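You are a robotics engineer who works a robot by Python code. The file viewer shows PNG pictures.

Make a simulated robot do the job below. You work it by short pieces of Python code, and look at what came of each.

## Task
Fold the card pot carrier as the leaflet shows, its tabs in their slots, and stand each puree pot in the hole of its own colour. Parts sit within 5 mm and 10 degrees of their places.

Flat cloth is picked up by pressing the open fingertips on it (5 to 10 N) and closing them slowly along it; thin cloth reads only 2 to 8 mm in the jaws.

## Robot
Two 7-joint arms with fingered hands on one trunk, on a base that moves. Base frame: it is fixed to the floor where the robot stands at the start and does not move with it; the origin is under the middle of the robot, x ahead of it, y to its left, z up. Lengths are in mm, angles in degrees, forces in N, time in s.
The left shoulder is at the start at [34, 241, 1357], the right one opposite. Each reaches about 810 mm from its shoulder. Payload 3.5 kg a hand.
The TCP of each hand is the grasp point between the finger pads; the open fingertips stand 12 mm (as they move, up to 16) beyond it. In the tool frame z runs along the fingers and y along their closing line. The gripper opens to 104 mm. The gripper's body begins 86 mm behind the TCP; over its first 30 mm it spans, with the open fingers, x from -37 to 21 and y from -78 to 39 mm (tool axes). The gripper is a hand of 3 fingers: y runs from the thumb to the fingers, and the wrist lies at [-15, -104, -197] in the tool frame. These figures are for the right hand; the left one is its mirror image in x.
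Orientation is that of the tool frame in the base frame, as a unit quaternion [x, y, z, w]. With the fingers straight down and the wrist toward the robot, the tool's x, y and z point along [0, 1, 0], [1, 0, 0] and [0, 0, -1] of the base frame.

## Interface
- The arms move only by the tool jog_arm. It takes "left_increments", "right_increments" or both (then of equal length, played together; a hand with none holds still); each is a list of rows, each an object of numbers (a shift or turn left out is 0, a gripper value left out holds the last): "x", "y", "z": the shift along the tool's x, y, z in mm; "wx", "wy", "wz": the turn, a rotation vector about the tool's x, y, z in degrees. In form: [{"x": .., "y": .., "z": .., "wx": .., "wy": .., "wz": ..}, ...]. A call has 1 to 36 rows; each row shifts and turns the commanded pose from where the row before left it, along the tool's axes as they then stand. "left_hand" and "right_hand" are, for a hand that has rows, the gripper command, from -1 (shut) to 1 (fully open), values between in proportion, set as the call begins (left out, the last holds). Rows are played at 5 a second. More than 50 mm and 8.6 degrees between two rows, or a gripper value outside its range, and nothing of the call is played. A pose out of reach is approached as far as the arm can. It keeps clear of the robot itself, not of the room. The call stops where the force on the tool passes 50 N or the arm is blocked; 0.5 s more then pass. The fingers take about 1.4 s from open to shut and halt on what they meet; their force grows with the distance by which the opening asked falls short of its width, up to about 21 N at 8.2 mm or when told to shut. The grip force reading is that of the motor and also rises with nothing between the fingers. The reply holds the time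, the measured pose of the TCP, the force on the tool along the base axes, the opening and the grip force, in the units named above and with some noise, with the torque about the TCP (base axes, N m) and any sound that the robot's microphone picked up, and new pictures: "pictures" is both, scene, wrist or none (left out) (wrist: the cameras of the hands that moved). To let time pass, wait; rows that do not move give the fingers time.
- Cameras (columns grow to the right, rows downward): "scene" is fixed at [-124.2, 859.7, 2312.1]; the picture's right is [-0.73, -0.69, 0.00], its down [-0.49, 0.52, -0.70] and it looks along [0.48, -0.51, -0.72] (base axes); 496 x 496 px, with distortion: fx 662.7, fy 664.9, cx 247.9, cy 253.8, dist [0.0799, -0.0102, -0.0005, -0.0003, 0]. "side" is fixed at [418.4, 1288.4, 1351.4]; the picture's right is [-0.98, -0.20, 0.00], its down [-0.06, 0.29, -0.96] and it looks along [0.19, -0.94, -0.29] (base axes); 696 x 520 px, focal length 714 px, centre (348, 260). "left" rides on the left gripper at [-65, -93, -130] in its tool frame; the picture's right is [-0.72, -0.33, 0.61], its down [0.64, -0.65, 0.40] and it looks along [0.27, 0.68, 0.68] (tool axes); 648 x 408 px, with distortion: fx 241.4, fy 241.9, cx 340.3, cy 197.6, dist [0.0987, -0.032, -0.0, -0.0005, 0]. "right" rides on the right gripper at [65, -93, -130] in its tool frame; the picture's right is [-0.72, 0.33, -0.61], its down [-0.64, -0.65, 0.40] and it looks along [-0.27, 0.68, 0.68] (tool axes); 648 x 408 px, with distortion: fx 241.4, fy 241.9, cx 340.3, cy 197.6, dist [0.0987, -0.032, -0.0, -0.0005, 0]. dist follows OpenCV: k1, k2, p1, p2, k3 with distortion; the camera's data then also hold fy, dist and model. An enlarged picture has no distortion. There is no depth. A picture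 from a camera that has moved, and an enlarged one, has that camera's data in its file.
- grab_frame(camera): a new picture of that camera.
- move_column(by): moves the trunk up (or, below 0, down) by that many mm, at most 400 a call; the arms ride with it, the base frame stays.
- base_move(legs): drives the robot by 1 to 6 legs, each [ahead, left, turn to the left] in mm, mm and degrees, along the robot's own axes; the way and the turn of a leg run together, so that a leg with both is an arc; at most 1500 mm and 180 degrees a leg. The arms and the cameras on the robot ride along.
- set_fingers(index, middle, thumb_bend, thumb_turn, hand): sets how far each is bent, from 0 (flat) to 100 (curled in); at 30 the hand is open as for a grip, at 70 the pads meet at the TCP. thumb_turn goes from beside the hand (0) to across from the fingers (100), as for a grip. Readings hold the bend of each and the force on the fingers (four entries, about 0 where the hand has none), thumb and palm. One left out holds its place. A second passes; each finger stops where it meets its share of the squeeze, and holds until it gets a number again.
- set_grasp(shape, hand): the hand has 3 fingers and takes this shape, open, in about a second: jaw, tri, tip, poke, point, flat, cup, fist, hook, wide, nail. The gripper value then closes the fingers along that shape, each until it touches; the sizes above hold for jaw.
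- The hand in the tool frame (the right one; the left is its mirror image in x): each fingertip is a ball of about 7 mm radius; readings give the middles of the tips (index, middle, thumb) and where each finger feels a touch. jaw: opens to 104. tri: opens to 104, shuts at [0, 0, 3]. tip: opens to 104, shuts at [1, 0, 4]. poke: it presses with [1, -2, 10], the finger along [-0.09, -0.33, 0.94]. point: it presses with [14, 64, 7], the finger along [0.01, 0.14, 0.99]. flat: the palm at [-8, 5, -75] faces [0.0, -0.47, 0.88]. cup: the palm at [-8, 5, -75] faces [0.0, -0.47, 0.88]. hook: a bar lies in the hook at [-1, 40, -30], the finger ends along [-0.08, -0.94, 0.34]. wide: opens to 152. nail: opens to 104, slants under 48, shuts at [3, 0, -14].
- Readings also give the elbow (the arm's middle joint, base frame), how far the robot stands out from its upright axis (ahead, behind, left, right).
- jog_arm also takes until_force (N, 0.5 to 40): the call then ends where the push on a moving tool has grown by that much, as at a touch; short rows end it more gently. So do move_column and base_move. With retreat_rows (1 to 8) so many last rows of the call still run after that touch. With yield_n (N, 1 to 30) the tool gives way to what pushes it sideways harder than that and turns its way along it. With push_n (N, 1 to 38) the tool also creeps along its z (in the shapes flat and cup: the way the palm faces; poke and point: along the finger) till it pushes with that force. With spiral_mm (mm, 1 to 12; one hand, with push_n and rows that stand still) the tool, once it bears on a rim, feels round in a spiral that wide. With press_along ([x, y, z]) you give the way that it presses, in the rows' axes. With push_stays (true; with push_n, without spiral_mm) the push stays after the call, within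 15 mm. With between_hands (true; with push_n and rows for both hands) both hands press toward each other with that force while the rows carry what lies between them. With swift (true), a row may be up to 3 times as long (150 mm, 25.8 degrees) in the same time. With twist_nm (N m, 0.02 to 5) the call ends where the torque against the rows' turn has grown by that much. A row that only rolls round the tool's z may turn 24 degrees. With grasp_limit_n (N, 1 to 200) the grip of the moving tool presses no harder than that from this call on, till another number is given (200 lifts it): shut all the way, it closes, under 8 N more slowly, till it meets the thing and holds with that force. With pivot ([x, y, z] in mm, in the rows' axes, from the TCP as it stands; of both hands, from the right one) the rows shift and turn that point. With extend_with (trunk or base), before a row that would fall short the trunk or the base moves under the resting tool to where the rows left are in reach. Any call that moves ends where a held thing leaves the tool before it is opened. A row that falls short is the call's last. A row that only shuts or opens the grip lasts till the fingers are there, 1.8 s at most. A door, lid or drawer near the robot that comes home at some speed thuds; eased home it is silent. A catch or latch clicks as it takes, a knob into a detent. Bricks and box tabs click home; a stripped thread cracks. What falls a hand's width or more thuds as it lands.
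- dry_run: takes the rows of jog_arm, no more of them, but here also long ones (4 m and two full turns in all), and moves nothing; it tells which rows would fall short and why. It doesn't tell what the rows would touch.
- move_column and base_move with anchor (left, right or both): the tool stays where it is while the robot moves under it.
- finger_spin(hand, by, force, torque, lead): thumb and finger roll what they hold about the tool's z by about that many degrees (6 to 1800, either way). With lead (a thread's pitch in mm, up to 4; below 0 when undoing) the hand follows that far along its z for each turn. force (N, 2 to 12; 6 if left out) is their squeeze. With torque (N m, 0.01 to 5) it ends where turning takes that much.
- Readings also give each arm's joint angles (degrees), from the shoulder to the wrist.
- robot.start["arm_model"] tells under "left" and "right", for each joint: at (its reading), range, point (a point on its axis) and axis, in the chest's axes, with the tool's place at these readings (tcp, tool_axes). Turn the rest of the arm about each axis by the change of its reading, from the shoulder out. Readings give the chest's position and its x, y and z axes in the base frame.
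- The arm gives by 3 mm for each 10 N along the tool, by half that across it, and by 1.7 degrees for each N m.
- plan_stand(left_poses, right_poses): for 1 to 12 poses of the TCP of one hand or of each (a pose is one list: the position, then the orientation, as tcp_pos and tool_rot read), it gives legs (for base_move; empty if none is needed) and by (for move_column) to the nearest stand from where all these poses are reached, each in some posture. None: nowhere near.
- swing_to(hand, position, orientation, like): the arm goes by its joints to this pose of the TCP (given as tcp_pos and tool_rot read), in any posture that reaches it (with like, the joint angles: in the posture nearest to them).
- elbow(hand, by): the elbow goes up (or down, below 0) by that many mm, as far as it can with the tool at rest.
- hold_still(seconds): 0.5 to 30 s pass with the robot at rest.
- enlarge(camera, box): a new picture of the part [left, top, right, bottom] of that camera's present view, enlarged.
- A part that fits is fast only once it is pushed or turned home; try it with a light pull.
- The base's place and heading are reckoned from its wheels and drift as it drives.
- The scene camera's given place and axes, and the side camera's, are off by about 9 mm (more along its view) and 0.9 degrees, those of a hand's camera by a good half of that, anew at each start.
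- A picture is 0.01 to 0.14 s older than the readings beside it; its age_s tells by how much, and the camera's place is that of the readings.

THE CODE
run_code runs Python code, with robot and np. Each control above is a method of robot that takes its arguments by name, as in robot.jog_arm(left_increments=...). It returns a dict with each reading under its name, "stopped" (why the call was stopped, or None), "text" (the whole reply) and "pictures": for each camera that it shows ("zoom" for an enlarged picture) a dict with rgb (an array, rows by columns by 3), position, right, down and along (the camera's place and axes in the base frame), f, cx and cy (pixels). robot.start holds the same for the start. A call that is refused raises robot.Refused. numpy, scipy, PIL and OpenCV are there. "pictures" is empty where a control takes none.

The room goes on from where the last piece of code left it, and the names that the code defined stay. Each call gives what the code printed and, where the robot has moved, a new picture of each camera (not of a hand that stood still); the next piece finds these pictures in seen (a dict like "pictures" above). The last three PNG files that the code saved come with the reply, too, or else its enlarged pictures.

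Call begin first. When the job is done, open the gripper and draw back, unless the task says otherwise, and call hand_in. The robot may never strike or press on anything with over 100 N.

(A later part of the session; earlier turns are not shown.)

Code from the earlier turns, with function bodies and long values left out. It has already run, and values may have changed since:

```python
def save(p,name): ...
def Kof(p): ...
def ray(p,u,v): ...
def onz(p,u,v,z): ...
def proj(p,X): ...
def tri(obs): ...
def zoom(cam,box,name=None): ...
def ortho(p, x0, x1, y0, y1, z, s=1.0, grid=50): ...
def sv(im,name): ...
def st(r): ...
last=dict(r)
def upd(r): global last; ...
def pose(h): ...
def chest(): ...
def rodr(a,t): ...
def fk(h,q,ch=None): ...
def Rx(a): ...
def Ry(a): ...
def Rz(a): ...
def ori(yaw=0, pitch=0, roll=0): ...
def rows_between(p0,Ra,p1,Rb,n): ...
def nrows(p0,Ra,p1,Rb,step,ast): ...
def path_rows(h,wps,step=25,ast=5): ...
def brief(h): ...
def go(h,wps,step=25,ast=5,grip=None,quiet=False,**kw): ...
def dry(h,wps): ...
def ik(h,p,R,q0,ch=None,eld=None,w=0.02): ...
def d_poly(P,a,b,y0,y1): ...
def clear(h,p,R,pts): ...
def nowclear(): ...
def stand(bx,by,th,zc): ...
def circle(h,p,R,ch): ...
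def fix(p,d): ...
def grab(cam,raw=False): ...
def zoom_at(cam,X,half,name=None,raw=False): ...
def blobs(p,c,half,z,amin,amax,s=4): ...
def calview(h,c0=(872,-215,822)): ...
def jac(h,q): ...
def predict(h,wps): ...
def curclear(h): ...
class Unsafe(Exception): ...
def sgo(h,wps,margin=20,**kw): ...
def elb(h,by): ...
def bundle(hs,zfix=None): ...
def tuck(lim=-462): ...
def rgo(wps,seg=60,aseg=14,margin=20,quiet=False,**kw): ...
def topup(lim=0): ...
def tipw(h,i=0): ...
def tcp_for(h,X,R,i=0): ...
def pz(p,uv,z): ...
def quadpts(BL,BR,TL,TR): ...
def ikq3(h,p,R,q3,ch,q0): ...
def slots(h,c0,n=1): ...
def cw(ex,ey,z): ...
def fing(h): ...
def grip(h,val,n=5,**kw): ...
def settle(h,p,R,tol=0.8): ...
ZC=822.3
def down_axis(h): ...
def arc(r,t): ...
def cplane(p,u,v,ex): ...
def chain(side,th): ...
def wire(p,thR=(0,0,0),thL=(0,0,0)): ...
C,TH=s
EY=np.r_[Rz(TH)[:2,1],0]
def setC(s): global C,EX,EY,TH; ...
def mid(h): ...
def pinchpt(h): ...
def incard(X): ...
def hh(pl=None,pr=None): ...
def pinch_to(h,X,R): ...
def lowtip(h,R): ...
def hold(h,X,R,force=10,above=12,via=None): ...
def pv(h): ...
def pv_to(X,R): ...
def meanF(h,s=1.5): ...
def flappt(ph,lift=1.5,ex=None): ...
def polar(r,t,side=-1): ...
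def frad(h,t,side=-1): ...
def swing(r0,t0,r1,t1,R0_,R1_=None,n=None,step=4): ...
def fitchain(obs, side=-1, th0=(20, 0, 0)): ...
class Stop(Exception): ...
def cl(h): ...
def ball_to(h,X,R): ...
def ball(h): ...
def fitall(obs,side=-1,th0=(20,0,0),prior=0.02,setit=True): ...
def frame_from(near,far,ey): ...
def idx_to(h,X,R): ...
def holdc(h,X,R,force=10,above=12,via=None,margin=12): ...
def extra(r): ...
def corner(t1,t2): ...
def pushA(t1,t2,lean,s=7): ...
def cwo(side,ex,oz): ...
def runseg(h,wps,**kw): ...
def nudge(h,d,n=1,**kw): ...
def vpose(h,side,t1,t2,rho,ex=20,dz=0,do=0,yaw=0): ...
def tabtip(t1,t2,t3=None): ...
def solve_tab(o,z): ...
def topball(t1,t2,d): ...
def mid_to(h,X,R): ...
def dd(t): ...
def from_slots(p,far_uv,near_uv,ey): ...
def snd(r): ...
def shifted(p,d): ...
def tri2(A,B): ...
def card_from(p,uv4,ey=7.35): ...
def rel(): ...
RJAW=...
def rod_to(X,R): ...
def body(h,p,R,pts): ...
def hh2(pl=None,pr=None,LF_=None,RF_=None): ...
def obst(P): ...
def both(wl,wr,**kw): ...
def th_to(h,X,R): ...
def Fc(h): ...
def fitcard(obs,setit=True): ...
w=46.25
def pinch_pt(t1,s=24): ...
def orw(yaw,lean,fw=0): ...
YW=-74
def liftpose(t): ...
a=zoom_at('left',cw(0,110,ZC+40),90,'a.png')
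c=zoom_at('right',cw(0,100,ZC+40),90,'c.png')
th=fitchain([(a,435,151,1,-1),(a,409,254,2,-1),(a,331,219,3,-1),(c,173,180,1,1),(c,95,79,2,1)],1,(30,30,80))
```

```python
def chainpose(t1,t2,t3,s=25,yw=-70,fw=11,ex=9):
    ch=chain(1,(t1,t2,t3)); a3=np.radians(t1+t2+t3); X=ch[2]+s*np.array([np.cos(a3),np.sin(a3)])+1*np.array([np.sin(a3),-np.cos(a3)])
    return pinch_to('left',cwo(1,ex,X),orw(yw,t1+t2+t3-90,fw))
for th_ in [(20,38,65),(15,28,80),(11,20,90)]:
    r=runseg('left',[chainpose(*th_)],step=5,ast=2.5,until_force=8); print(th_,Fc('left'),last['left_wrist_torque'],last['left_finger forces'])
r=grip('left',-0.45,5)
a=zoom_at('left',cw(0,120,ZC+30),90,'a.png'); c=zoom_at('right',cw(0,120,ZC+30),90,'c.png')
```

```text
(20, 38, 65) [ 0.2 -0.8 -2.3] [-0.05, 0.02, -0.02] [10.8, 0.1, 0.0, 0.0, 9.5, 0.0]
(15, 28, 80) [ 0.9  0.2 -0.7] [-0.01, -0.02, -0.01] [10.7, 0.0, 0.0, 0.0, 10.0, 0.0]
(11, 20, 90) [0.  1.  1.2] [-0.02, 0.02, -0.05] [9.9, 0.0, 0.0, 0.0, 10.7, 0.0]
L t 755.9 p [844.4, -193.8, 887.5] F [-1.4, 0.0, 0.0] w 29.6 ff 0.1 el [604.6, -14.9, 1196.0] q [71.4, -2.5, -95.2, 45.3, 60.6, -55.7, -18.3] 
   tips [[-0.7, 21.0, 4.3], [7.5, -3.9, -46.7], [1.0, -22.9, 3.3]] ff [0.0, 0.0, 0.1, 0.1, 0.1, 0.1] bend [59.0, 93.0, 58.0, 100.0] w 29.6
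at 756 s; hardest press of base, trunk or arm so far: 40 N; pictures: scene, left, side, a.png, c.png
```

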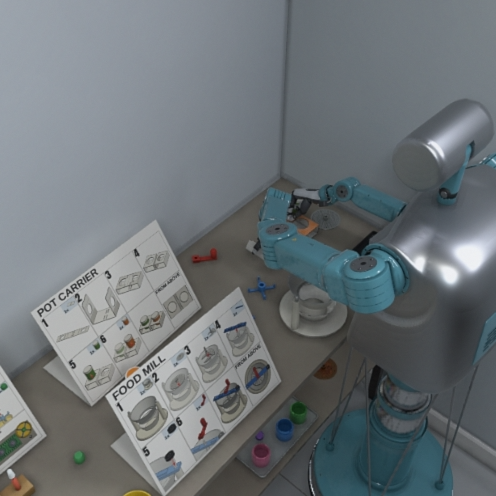

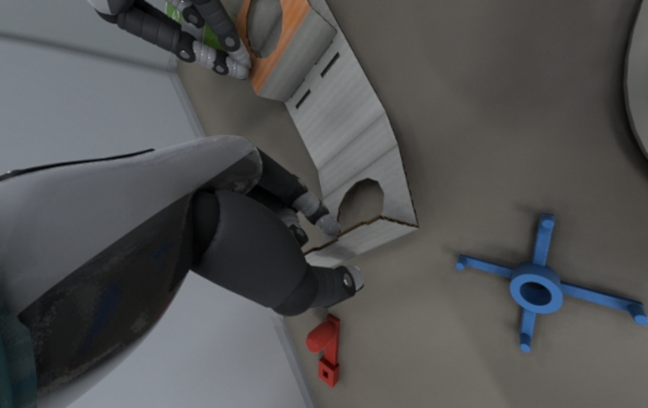

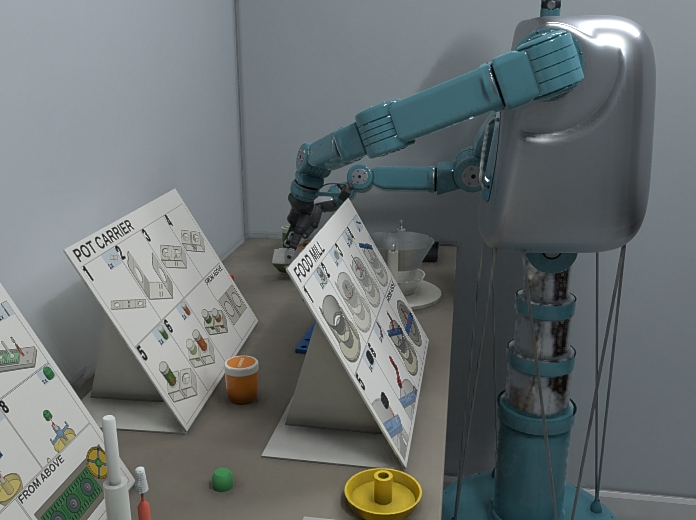

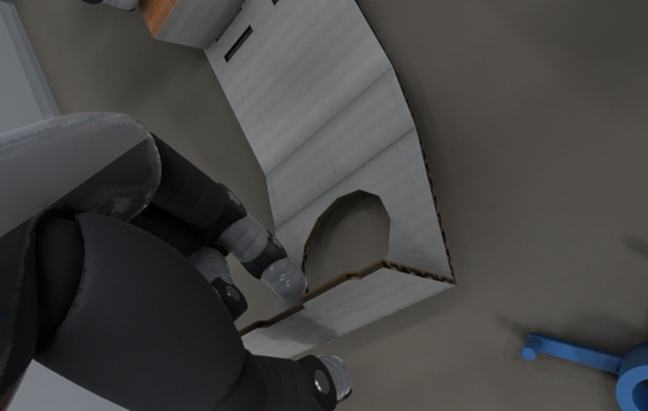

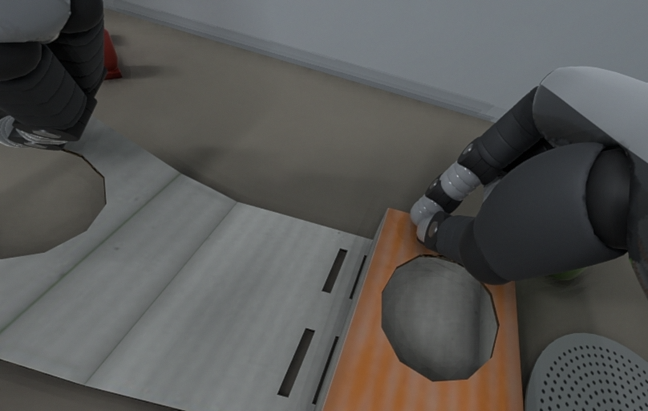

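```python
fitcard([(a,393,68,(-w,77.5)),(a,266,175,(w,77.5)),(a,239,44,(22,7.35))],False)
fitcard([(c,237,202,(w,77.5)),(c,85,384,(-w,77.5)),(c,335,270,(22,7.35)),(c,296,362,(-22,7.35))],False)
th=fitchain([(a,416,127,1,-1),(a,453,282,2,-1),(a,387,262,3,-1),(a,276,229,1,1),(c,180,173,1,1),(c,92,118,2,1)],1,(15,20,80)); print(chain(1,th),incard(pose('left')[0]),[incard(tipw('left',i)) for i in (0,2)])
p,R=pose('left')
r=runseg('left',[(p-R[:,2]*32,None)],step=6)
a=zoom_at('left',cw(0,130,ZC+30),80,'a.png'); c=zoom_at('right',cw(0,140,ZC+30),80,'c.png')
```

```text
card [ 839.  -348.8    0.8] rms 0.3
card [ 837.6 -350.8    0.8] rms 0.4
angles [13.4 17.  86.9] rms 4.93
[[ 77.5   0. ]
 [110.6   7.9]
 [170.6  43. ]
 [155.4  72.3]] [  9.4 156.5  65.2] [array([ 16.7, 141. ,  52.4]), array([  3.1, 177.6,  72.6])]
at 758 s; hardest press of base, trunk or arm so far: 40 N; pictures: scene, left, side, a.png, c.png
```

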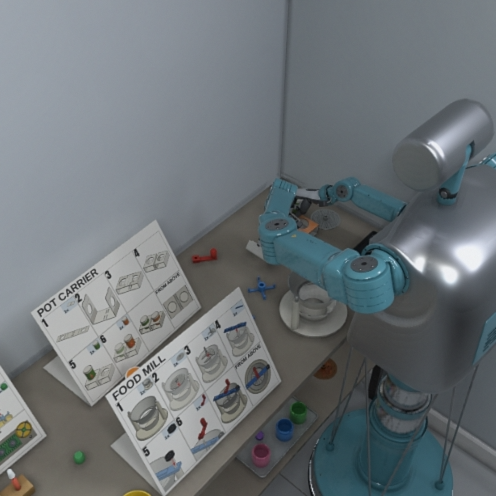

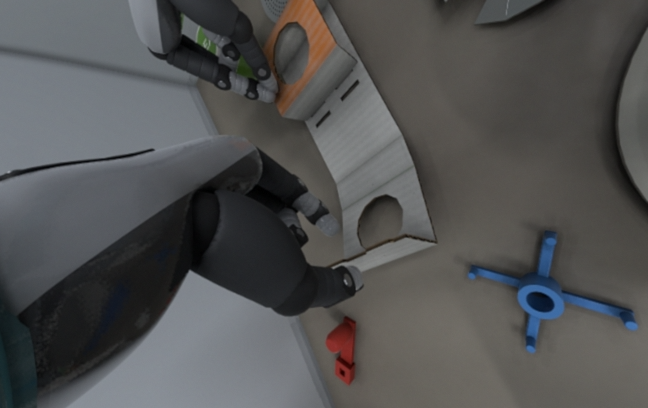

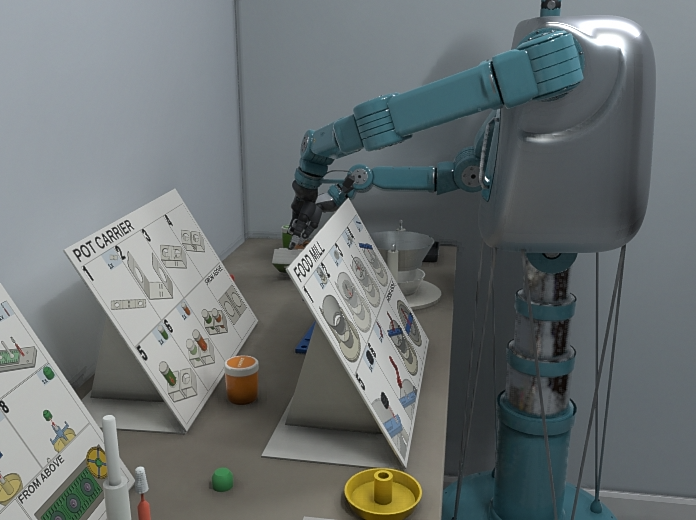

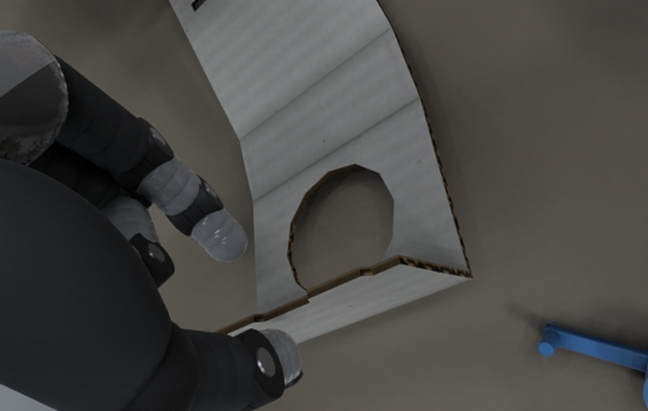

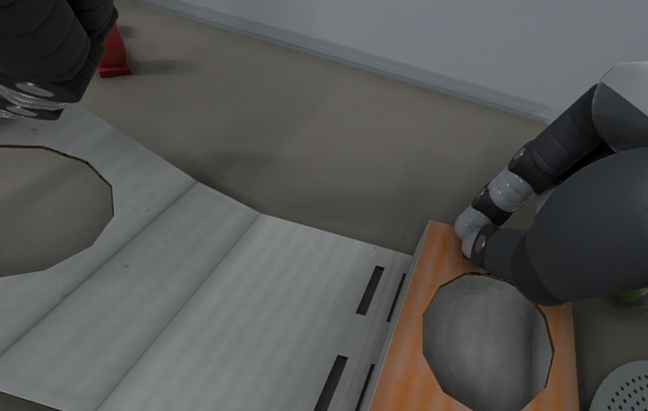

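```python
th=fitchain([(a,419,96,1,-1),(a,470,275,2,-1),(a,402,257,3,-1),(a,254,201,1,1),(c,197,181,1,1)],1,(15,20,80)); print(chain(1,th))
wp=[(cw(10,160,ZC+115),orw(-50,12,5)),(cw(5,190,ZC+120),ori(TH-5,-3,-8))]
print(predict('left',wp))
r=sgo('left',wp,margin=12,step=10,ast=5)
r=upd(robot.set_grasp(shape='jaw',hand='left')); grip('left',0.72,8,grasp_limit_n=15)
a=zoom_at('left',cw(0,110,ZC+30),100,'a.png'); c=zoom_at('right',cw(0,140,ZC+40),80,'c.png')
```

```text
angles [22.5 10.2 84.2] rms 0.54
[[ 77.5   0. ]
 [108.9  13. ]
 [167.5  50.4]
 [152.6  79.9]]
({'millleaf': 37, 'potleaf': 186, 'mill': 59, 'wallR': 313, 'wallB': 188, 'imp': 166}, np.float64(3.895214515341353e-06), array([ 585. ,  114.4, 1169.2]), array([ 62.8,  21.5, -76.7,  81.3,  35.7, -62.7,  64.7]))
L t 761.2 p [840.0, -159.0, 943.9] F [-0.2, 0.3, 0.0] w 29.6 ff 0.0 el [588.7, 116.5, 1172.7] q [64.0, 21.9, -77.6, 81.6, 37.2, -62.7, 64.9] 
   elbow forecast [ 585.   114.4 1169.2] min clear millleaf 38
L t 764.5 p [839.5, -159.5, 943.7] F [0.3, -0.9, -0.2] w 90.6 ff 0.0 el [585.2, 113.5, 1173.8] q [63.9, 21.9, -77.7, 81.8, 36.9, -62.6, 64.9] 
   tips [[-6.5, 51.9, 4.5], [11.1, 52.7, 4.3], [0.1, -52.4, 3.4]] ff [0.1, 0.0, 0.0, 0.1, 0.0, 0.1] bend [35.0, 36.0, 35.0, 98.0] w 90.6
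at 765 s; hardest press of base, trunk or arm so far: 40 N; pictures: scene, left, side, a.png, c.png
```

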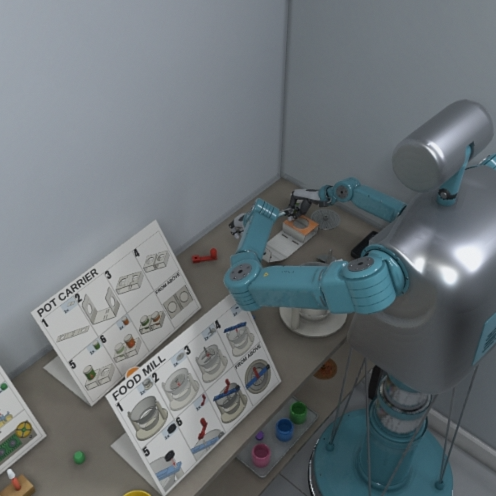

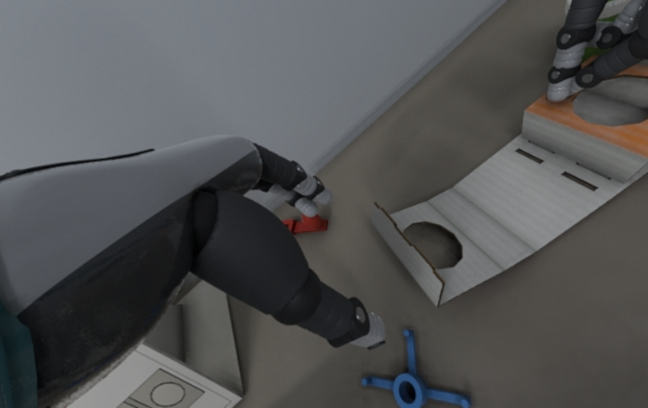

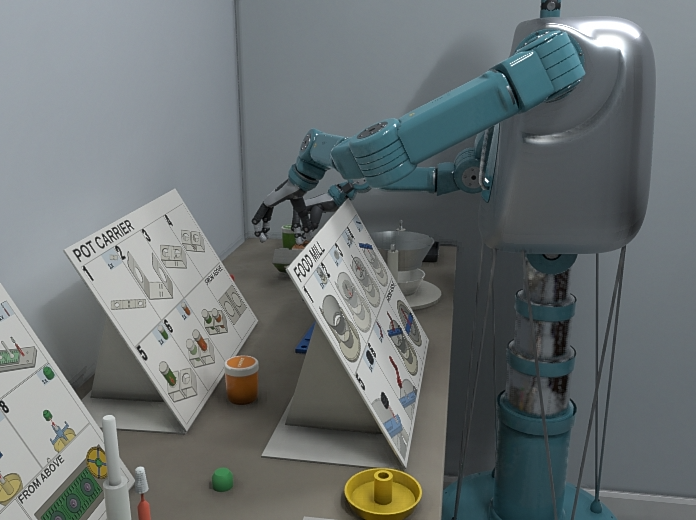

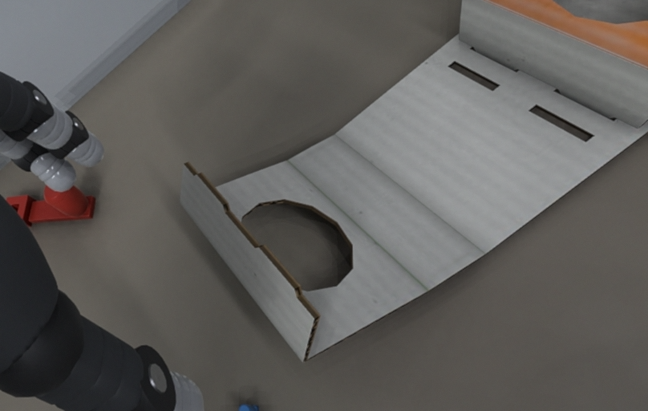

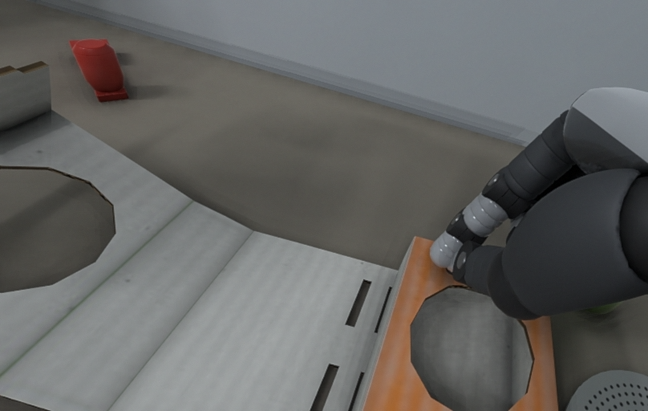

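```python
fitcard([(a,335,133,(w,77.5)),(a,488,253,(-w,77.5)),(a,474,76,(22,7.35)),(a,561,123,(-22,7.35))],False)
fitcard([(c,253,231,(w,77.5)),(c,358,302,(22,7.35))],False)
th=fitchain([(a,430,290,1,-1),(a,287,159,1,1),(a,308,359,2,-1),(a,320,317,3,-1),(a,188,161,3,1),(c,194,200,1,1),(c,52,110,2,1),(c,49,65,3,1)],1,(15,20,80)); print(chain(1,th))
print(incard(tri([(a,188,161),(c,49,65)])[0]),incard(tri([(a,287,159),(c,194,200)])[0]))
def pushpose(t1,t2,lean,pitch=0,yaw=0,ex=27,s=7): return idx_to('left',cwo(1,ex,pushA(t1,t2,lean,s)),ori(TH+yaw,pitch,-lean))
for lean in (10,15,20):
  for pitch in (0,-6):
    p0=pushpose(20,8,lean,pitch); wp=[(p0[0]+[0,6,40],p0[1]),(p0[0]+[0,6,0],p0[1]),pushpose(45,15,lean,pitch),pushpose(75,15,lean,pitch),pushpose(100,15,lean,pitch),pushpose(115,15,lean,pitch)]
    w_,err,el,q=predict('left',wp); print(lean,pitch,w_,round(err,1),[hh2(pl=x,LF_=[(-a_,b_,c_,d_) for a_,b_,c_,d_ in RJAW])[0] for x in wp])
```

```text
card [ 838.6 -353.     1.6] rms 0.54
card [ 839.5 -351.7    1.6] rms 0.36
angles [26.5  3.6 94.1] rms 1.37
[[ 77.5   0. ]
 [107.9  15.2]
 [168.   50.1]
 [149.5  77.4]]
[ 43.  150.   76.7] [ 46.4 106.7  12.6]
10 0 {'millleaf': 16, 'potleaf': 178, 'mill': 17, 'wallR': 204, 'wallB': 201, 'imp': 135} 0.0 [129, 124, 92, 59, 32, 17]
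10 -6 {'millleaf': 14, 'potleaf': 174, 'mill': 36, 'wallR': 206, 'wallB': 198, 'imp': 145} 0.0 [133, 125, 95, 65, 39, 22]
15 0 {'millleaf': 10, 'potleaf': 171, 'mill': 17, 'wallR': 216, 'wallB': 201, 'imp': 134} 0.0 [141, 136, 103, 70, 41, 23]
15 -6 {'millleaf': 5, 'potleaf': 167, 'mill': 36, 'wallR': 220, 'wallB': 198, 'imp': 144} 0.0 [146, 138, 108, 77, 48, 29]
20 0 {'millleaf': 6, 'potleaf': 164, 'mill': 17, 'wallR': 229, 'wallB': 201, 'imp': 132} 0.0 [152, 148, 114, 81, 49, 29]
20 -6 {'millleaf': 1, 'potleaf': 160, 'mill': 36, 'wallR': 234, 'wallB': 198, 'imp': 142} 0.0 [158, 151, 120, 88, 57, 36]
at 765 s; hardest press of base, trunk or arm so far: 40 N; pictures: none, as the robot has not moved
```

```python
setC((np.array([838.8,-351.8]),1.3))
LJAW=[(-a_,b_,c_,d_) for a_,b_,c_,d_ in RJAW]
p0=pushpose(24,6,7,-5)
r=sgo('left',[(p0[0]+[0,5,45],p0[1]),(p0[0]+[0,5,0],p0[1])],margin=12,step=8,until_force=3); print(incard(tipw('left',0)))
for t1,t2 in [(34,12),(46,15),(60,16),(75,16)]:
    r=runseg('left',[pushpose(t1,t2,8,-5,s=8)],step=4,until_force=6); print((t1,t2),incard(tipw('left',0)),Fc('left'),Fc('right'),last['left_finger forces'])
a=zoom_at('left',cw(0,80,ZC+50),100,'a.png'); c=zoom_at('right',cw(0,70,ZC+50),90,'c.png')
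```

```text
L t 768.5 p [808.3, -163.9, 869.1] F [0.2, 0.2, -0.1] w 90.6 ff 0.0 el [571.1, 98.1, 1138.0] q [56.8, 18.7, -81.1, 78.0, 27.7, -61.4, 74.8] 
   elbow forecast [ 569.7  100.  1137.1] min clear millleaf 20
[ 25.1 181.1  38.8]
(34, 12) [ 27.5 162.2  58.9] [0.1 1.1 0.6] [-2.   1.  11.7] [0.6, 0.1, 0.1, 0.1, 0.0, 0.1]
(46, 15) [ 27.1 142.5  77.4] [ 0.9  1.4 -0.3] [-1.9  0.5 11.3] [1.0, 0.0, 0.0, 0.1, 0.1, 0.0]
(60, 16) [ 28.1 118.6  85. ] [0.4 1.  0.1] [-0.7  1.1 10.2] [1.2, 0.0, 0.0, 0.0, 0.1, 0.0]
(75, 16) [29.1 94.5 94.4] [-0.7  0.   0.9] [-1.5  0.6 11.1] [0.0, 0.8, 0.1, 0.1, 0.1, 0.1]
at 776 s; hardest press of base, trunk or arm so far: 40 N; pictures: scene, left, side, a.png, c.png
```

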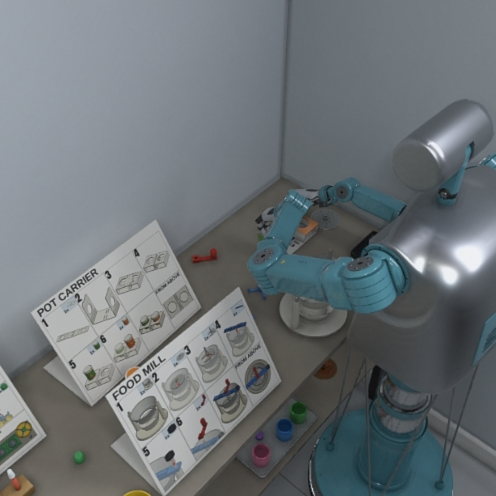

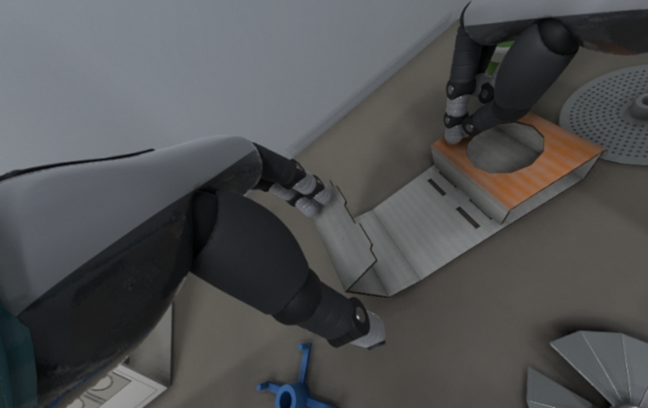

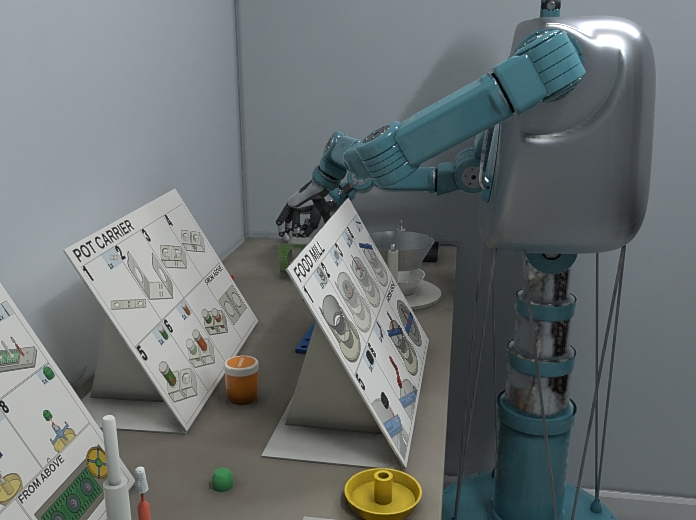

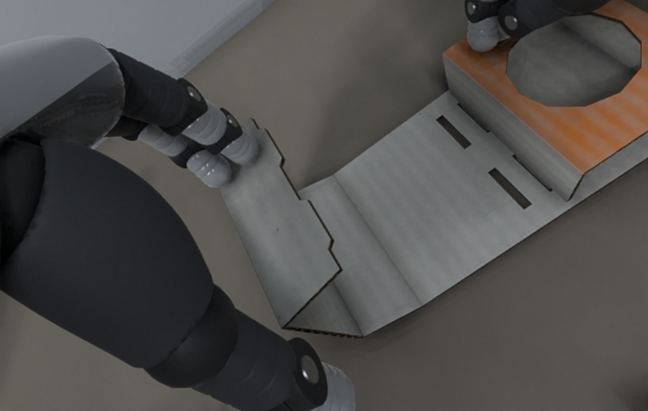

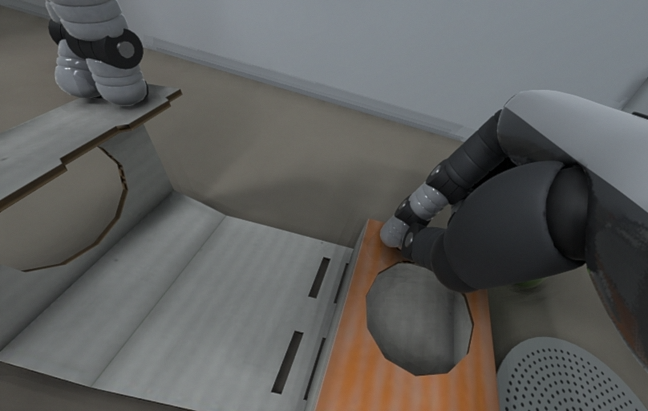

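```python
fitcard([(a,333,175,(w,77.5)),(a,423,304,(-w,77.5)),(a,453,131,(22,7.35)),(a,510,188,(-22,7.35))],False)
fitcard([(c,226,214,(w,77.5)),(c,92,386,(-w,77.5)),(c,319,277,(22,7.35)),(c,287,362,(-22,7.35))],False)
th=fitchain([(a,361,335,1,-1),(a,287,326,2,-1),(a,342,270,3,-1),(a,253,119,3,1),(c,175,191,1,1),(c,181,93,3,1)],1,(22,50,90)); print(chain(1,th))
print([incard(tipw('left',i)) for i in (0,1)],last['left_touch'])
sv(wire(a,(85,95,85),th),'a.png'); sv(wire(c,(85,95,85),th),'c.png')
```

```text
card [ 840.5 -355.6    2.7] rms 0.44
card [ 838.9 -353.6    2.2] rms 0.59
angles [10.4 76.2 75. ] rms 1.65
[[ 77.5   0. ]
 [110.9   6.2]
 [115.   75.5]
 [ 83.6  85.9]]
[array([29.1, 94.5, 94.4]), array([ 29.4, 111.2,  91.8])] [None, [7.6, 52.7, 11.6], None]
at 776 s; hardest press of base, trunk or arm so far: 40 N; pictures: a.png, c.png
```

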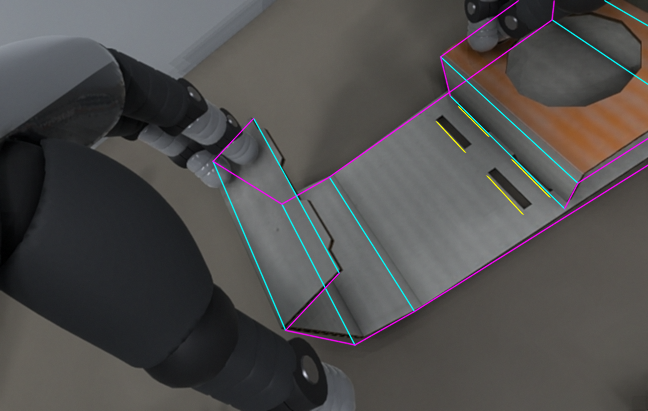

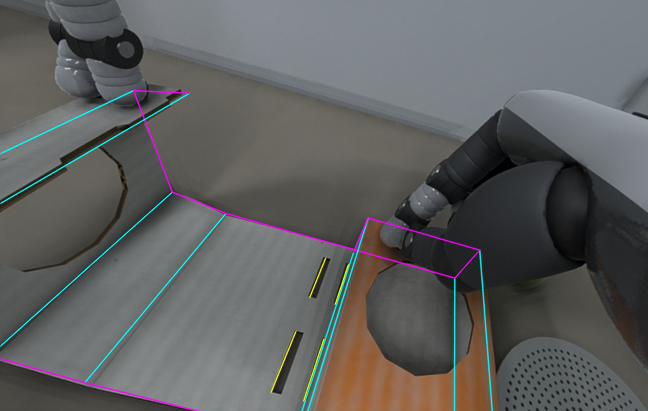

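```python
setC((np.array([839.6,-354.5]),2.4))
p,R=pose('left')
r=runseg('left',[(p+[0,25,3],None),(p+[0,55,10],None),(p+[0,75,10],None)],step=6,margin=10)
tuck(-465)
r=upd(robot.jog_arm(right_increments=[{}]*4,push_n=16,push_stays=True,press_along=down_axis('right'))); extra(r); brief('right'); print(incard(tipw('right',2)),curclear('right'))
a=zoom_at('left',cw(0,80,ZC+40),100,'a.png'); c=zoom_at('right',cw(0,90,ZC+50),90,'c.png')
```

```text
R t 780.8 p [875.9, -382.3, 868.4] F [-3.6, 0.1, 15.9] w 0.0 ff 12.4 el [458.1, -492.4, 1044.6] q [26.6, 9.4, -11.9, 67.9, 32.5, -38.6, 11.5] 
[ 34.7 -34.6  43.8] {'millleaf': 445, 'potleaf': 421, 'mill': 135, 'wallR': 41, 'wallB': 182, 'imp': 111}
at 781 s; hardest press of base, trunk or arm so far: 40 N; pictures: scene, left, side, a.png, c.png
```

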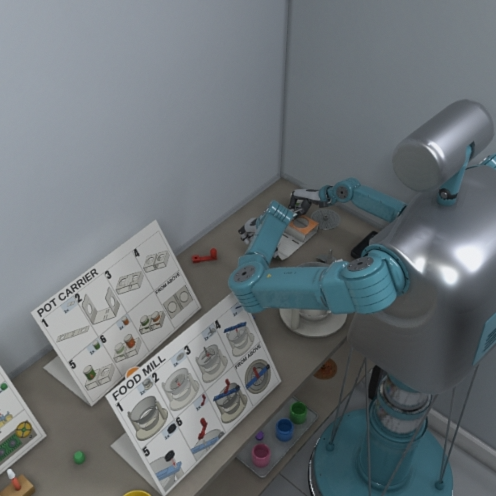

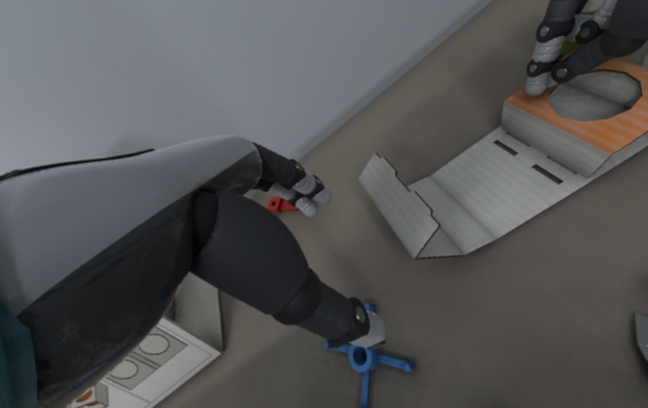

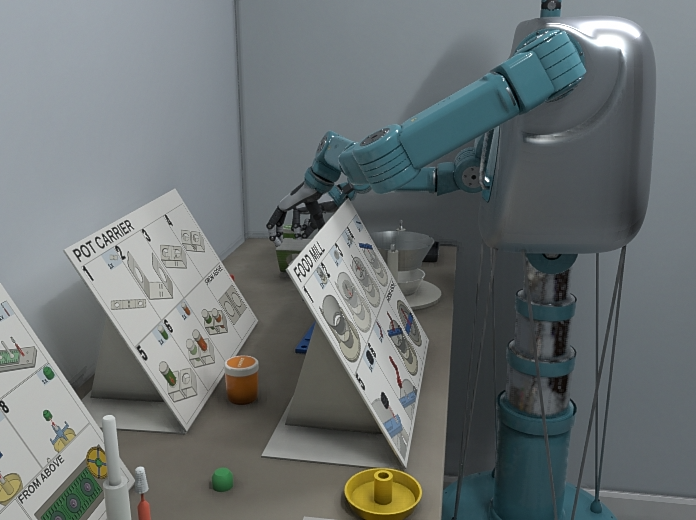

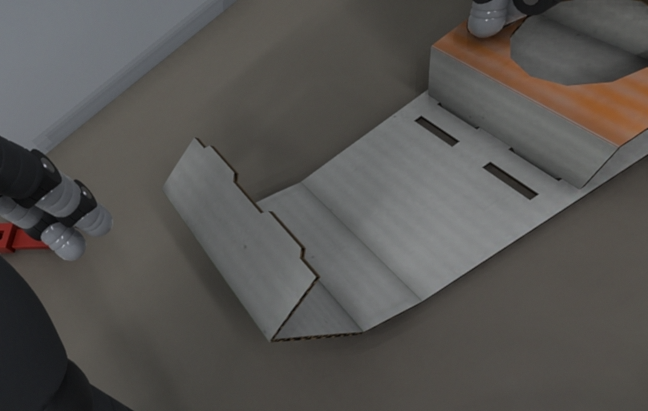

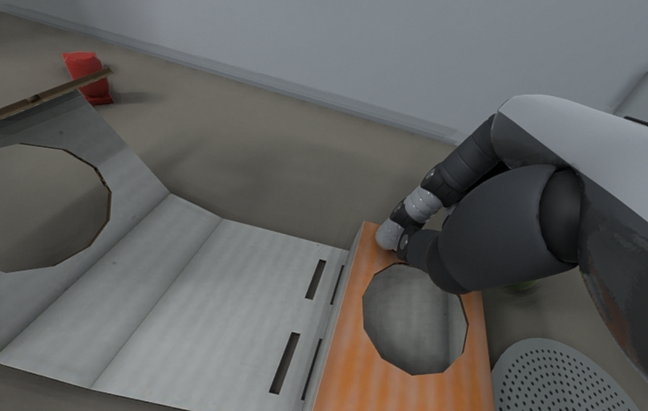

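```python
xa=fitcard([(a,302,181,(w,77.5)),(a,424,299,(-w,77.5)),(a,437,130,(22,7.35)),(a,510,180,(-22,7.35))],False)
xc=fitcard([(c,223,218,(w,77.5)),(c,91,387,(-w,77.5)),(c,315,279,(22,7.35)),(c,284,363,(-22,7.35))],False)
def shiftcam(p,x):
    # move the camera so that its view of the card agrees with the present card frame
    q=dict(p); Rr=Rz(TH-x[2]); o=np.r_[x[:2],0]; n=np.r_[C,0]
    q['position']=Rr@(np.array(p['position'])-o)+n
    for k in ('right','down','along'): q[k]=Rr@np.array(p[k])
    return q
x=(xa+xc)/2; setC((x[:2].copy(),float(x[2])))
a2=shiftcam(a,xa); c2=shiftcam(c,xc)
th=fitchain([(a2,364,331,1,-1),(a2,274,338,2,-1),(a2,319,278,3,-1),(a2,198,139,3,1),(c2,170,192,1,1),(c2,79,92,2,1),(c2,110,71,3,1)],1,(22,40,90)); print(chain(1,th))
th_r=fitchain([(a2,431,47,2,1),(a2,620,146,2,-1),(a2,429,94,3,1),(a2,582,187,3,-1),(c2,363,221,2,1)],-1,(90,90,90))
sv(wire(a2,th_r,th),'a.png'); sv(wire(c2,th_r,th),'c.png')
```

```text
card [ 840.5 -356.7    2.6] rms 0.37
card [ 838.9 -353.4    2.3] rms 0.52
angles [16.7 45.  82.5] rms 0.7
[[ 77.5   0. ]
 [110.1   9.7]
 [143.1  70.9]
 [116.4  90.2]]
angles [86.6 94.3 83.9] rms 0.28
at 781 s; hardest press of base, trunk or arm so far: 40 N; pictures: a.png, c.png
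```

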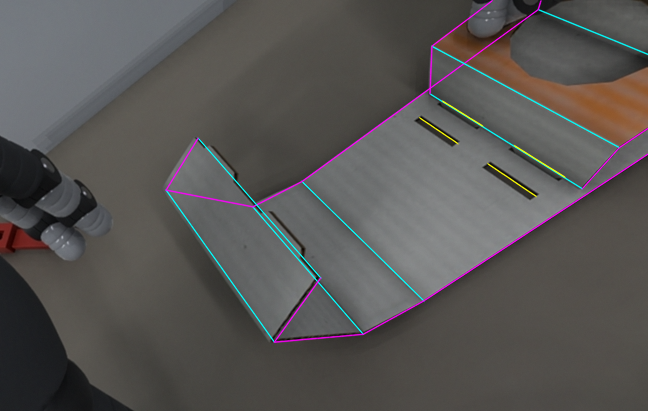

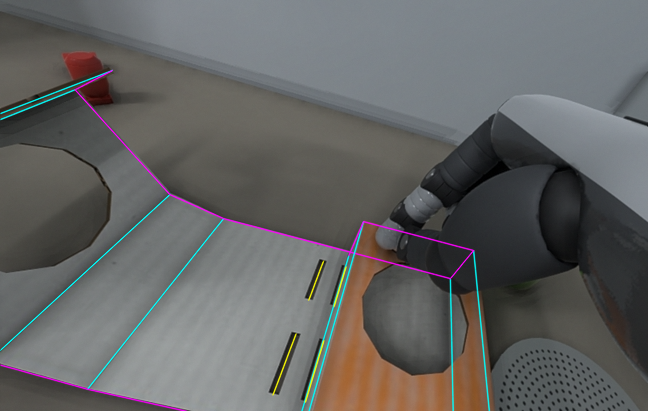

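```python
setC((xa[:2].copy(),float(xa[2])))
def ip(o,z_,lean=10,pitch=-4,yaw=0,ex=24): return idx_to('left',cwo(1,ex,(o,z_)),ori(TH+yaw,pitch,-lean))
for lean in (10,15):
  for pitch in (0,-4,-7):
    for yaw in (0,-6):
        wp=[ip(o,z_,lean,pitch,yaw) for o,z_ in [(160,60),(156,22),(122,20),(110,34),(100,38),(93,27),(78,25)]]
        w_,err,el,q=predict('left',wp); print(lean,pitch,yaw,w_['millleaf'],w_['mill'],w_['imp'],round(err,1),[hh2(pl=x,LF_=LJAW)[0] for x in wp[3:]],incard(wp[2][0]+wp[2][1]@np.array([0,-52.4,3.4])))
```

```text
10 0 0 28 6 84 0.0 [46, 38, 32, 20] [-80.8 127.8  19.7]
10 0 -6 23 8 87 0.0 [62, 53, 46, 34] [-79.6 138.8  19.7]
10 -4 0 28 19 97 0.0 [45, 36, 29, 15] [-80.5 129.1  26.9]
10 -4 -6 23 21 99 0.0 [59, 51, 43, 29] [-79.2 140.   26.9]
10 -7 0 27 30 107 0.0 [45, 36, 28, 13] [-79.9 130.1  32.3]
10 -7 -6 23 30 108 0.0 [58, 50, 41, 27] [-78.5 140.9  32.3]
15 0 0 24 2 89 0.0 [58, 49, 43, 30] [-80.8 127.8  19.2]
15 0 -6 18 7 93 0.0 [73, 64, 57, 44] [-79.6 138.7  19.2]
15 -4 0 22 16 102 0.0 [58, 49, 41, 27] [-80.5 129.7  26.2]
15 -4 -6 17 20 106 0.0 [72, 63, 55, 41] [-79.1 140.6  26.2]
15 -7 0 21 26 111 0.0 [59, 50, 41, 27] [-79.9 131.1  31.5]
15 -7 -6 17 29 115 0.0 [72, 63, 54, 40] [-78.4 141.9  31.5]
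at 781 s; hardest press of base, trunk or arm so far: 40 N; pictures: none, as the robot has not moved
```

```python
def ipp(o,z_,lean=12): return ip(o,z_,lean,-6,-5,26)
r=sgo('left',[ipp(162,70),ipp(156,24)],margin=12,step=8,ast=3,until_force=3)
for o,z_ in [(138,20),(123,19.5),(117,25),(111,33)]:
    r=runseg('left',[ipp(o,z_)],step=3,until_force=7); print((o,z_),incard(tipw('left',0)),Fc('left'),Fc('right'),last['left_finger forces'],last.get('left_touch'))
a=zoom_at('left',cw(0,80,ZC+40),100,'a.png'); c=zoom_at('right',cw(0,80,ZC+50),90,'c.png')
```

```text
L t 784.4 p [808.1, -192.7, 855.9] F [0.3, 0.5, -0.8] w 89.4 ff 0.0 el [566.2, 85.2, 1126.0] q [54.6, 15.7, -78.8, 71.9, 30.8, -53.4, 69.1] 
   elbow forecast [ 565.8   87.1 1129.4] min clear millleaf 23
(138, 20) [ 27.1 138.9  20.3] [0.6 0.4 1.1] [-1.2  1.1 14.3] [0.5, 0.1, 0.0, 0.0, 0.0, 0.0] [[-16.6, 42.4, -48.8], None, None]
(123, 19.5) [ 25.1 122.6  18.9] [-0.9  0.6  0.7] [-1.6  1.1 15.5] [0.8, 0.0, 0.1, 0.0, 0.0, 0.0] [[-17.0, 45.0, -43.8], None, None]
(117, 25) [ 25.1 116.9  25.2] [-0.1  1.5 -0.6] [-1.4  0.1 14.3] [2.0, 0.0, 0.1, 0.0, 0.1, 0.0] [[-10.9, 51.4, 2.8], None, None]
(111, 33) [ 27.6 112.5  33.6] [ 0.5  3.4 -1.3] [-1.6 -0.7 14.6] [3.4, 0.1, 0.1, 0.0, 0.1, 0.1] [[-9.7, 55.3, 9.4], None, None]
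at 790 s; hardest press of base, trunk or arm so far: 40 N; pictures: scene, left, side, a.png, c.png
```

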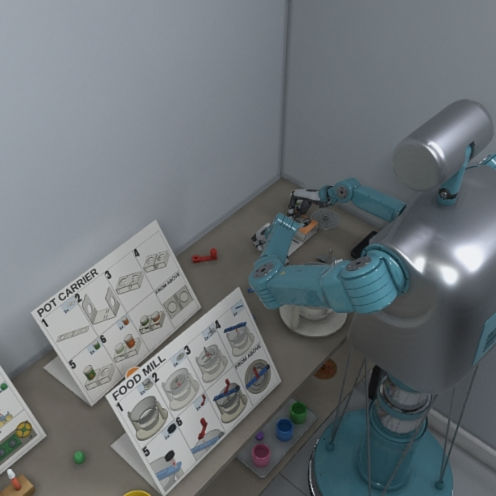

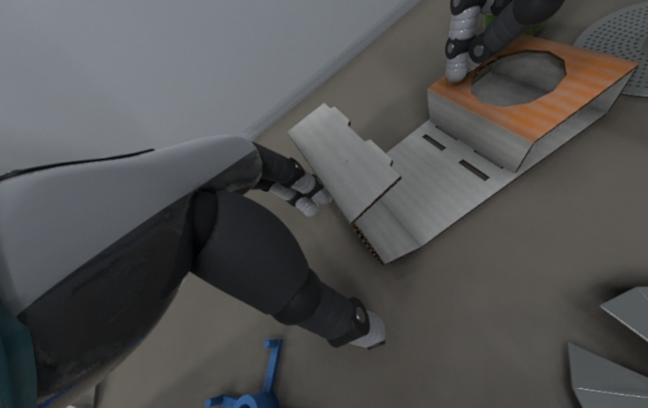

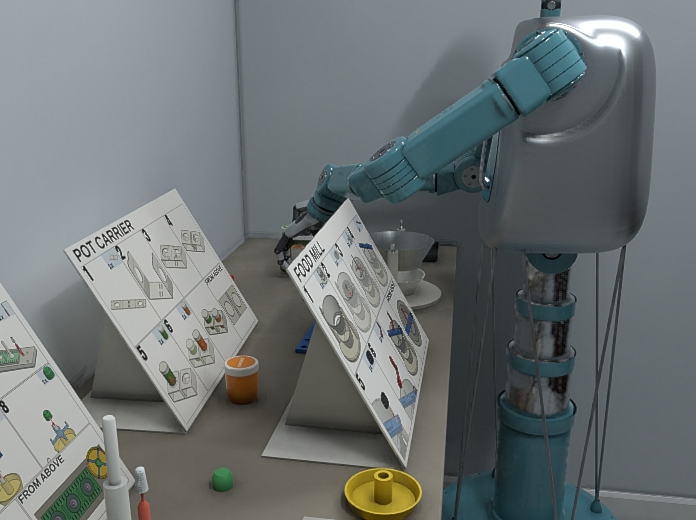

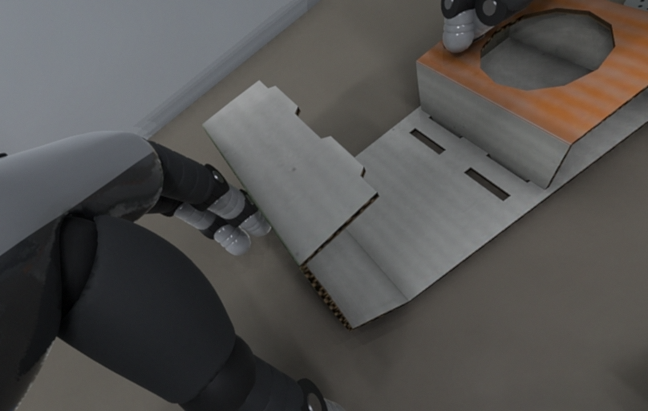

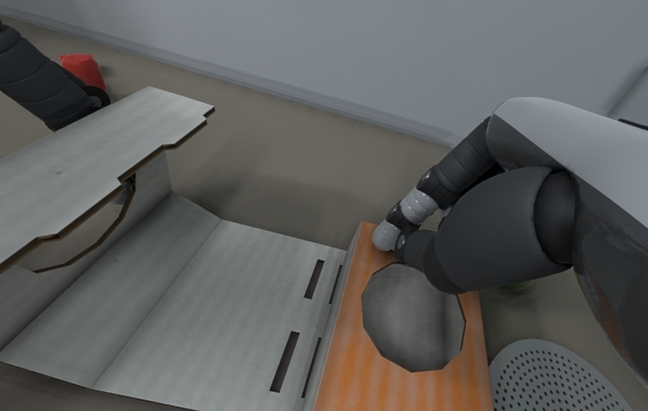

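```python
xa=fitcard([(a,409,301,(-w,77.5)),(a,427,141,(22,7.35)),(a,487,184,(-22,7.35))],False)
xc=fitcard([(c,221,218,(w,77.5)),(c,92,387,(-w,77.5)),(c,314,279,(22,7.35)),(c,284,362,(-22,7.35))],False)
a2=shiftcam(a,xa); c2=shiftcam(c,xc)
th=fitchain([(a2,353,327,1,-1),(a2,305,265,2,-1),(a2,378,197,3,-1),(a2,260,82,3,1),(c2,172,190,1,1),(c2,214,110,3,1)],1,(22,70,85)); print(chain(1,th))
print(incard(tri([(a2,260,81),(c2,214,107)])[0]),incard(tri([(a2,203,124),(c2,150,87)])[0]))
r=upd(robot.hold_still(seconds=1.5)); print(r['left_mean force'],r['right_mean force'],r['left_finger forces'])
```

```text
card [ 841.3 -355.     3.1] rms 0.47
card [ 841.  -354.5    2.7] rms 0.62
angles [31.3 62.1 89.6] rms 0.87
[[ 77.5   0. ]
 [106.6  17.7]
 [102.4  87. ]
 [ 69.5  85.3]]
[41.9 69.8 87.1] [ 45.2 101.5  86. ]
[-0.49, 3.53, -0.88] [-1.67, -1.2, 15.05] [3.6, 0.0, 0.0, 0.1, 0.0, 0.0]
at 792 s; hardest press of base, trunk or arm so far: 40 N; pictures: scene, side
```

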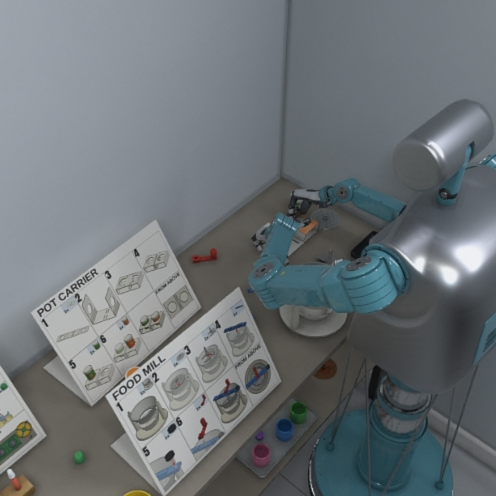

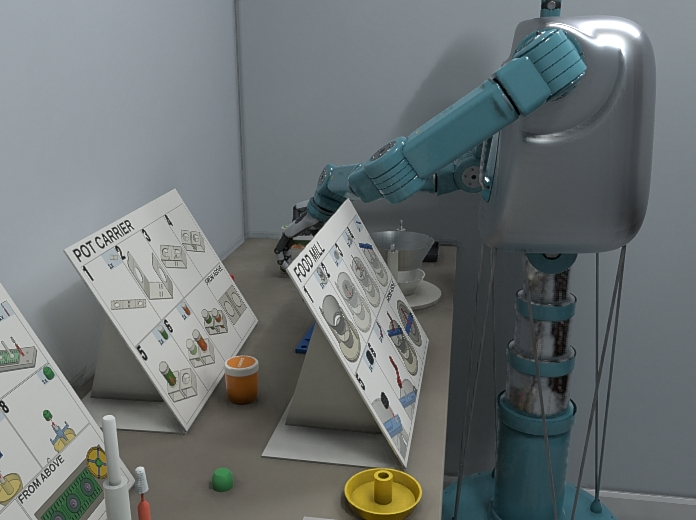

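```python
setC((np.array([841.1,-355.0]),2.9))
for o,z_ in [(121,28),(119,18),(113,23),(108.5,28.5),(104,33)]:
    r=runseg('left',[ipp(o,z_)],step=2.5,until_force=8); print((o,z_),incard(tipw('left',0)),Fc('left'),Fc('right'),last['left_finger forces'],last.get('left_touch'))
a=zoom_at('left',cw(0,80,ZC+40),100,'a.png'); c=zoom_at('right',cw(0,80,ZC+50),90,'c.png')
```

```text
(121, 28) [ 25.6 119.1  28.4] [-0.5  0.3 -0.3] [-2.6 -0.3 15.6] [0.3, 0.0, 0.1, 0.0, 0.1, 0.0] [[-10.5, 56.4, 8.5], None, None]
(119, 18) [ 25.  119.5  17.3] [-0.5 -0.3 -0.3] [-1.5  0.1 15.2] [0.2, 0.0, 0.0, 0.0, 0.1, 0.1] [[-10.5, 56.4, 8.5], None, None]
(113, 23) [ 26.1 112.8  22.8] [ 1.   1.4 -0.5] [-1.8 -0.6 14. ] [1.5, 0.1, 0.0, 0.0, 0.0, 0.0] [[-13.3, 51.8, -14.2], None, None]
(108.5, 28.5) [ 26.9 112.7  28.2] [-0.6  2.9 -1.5] [-1.2 -0.9 14.9] [3.3, 0.1, 0.0, 0.0, 0.1, 0.0] [[-9.6, 54.2, 5.4], None, None]
(104, 33) [ 27.2 104.8  34.1] [-1.4  5.8  1.5] [-1.9 -1.6 15.5] [6.9, 0.0, 0.0, 0.0, 0.1, 0.0] [[-8.9, 57.0, 10.4], None, None]
at 798 s; hardest press of base, trunk or arm so far: 40 N; pictures: scene, left, side, a.png, c.png
```

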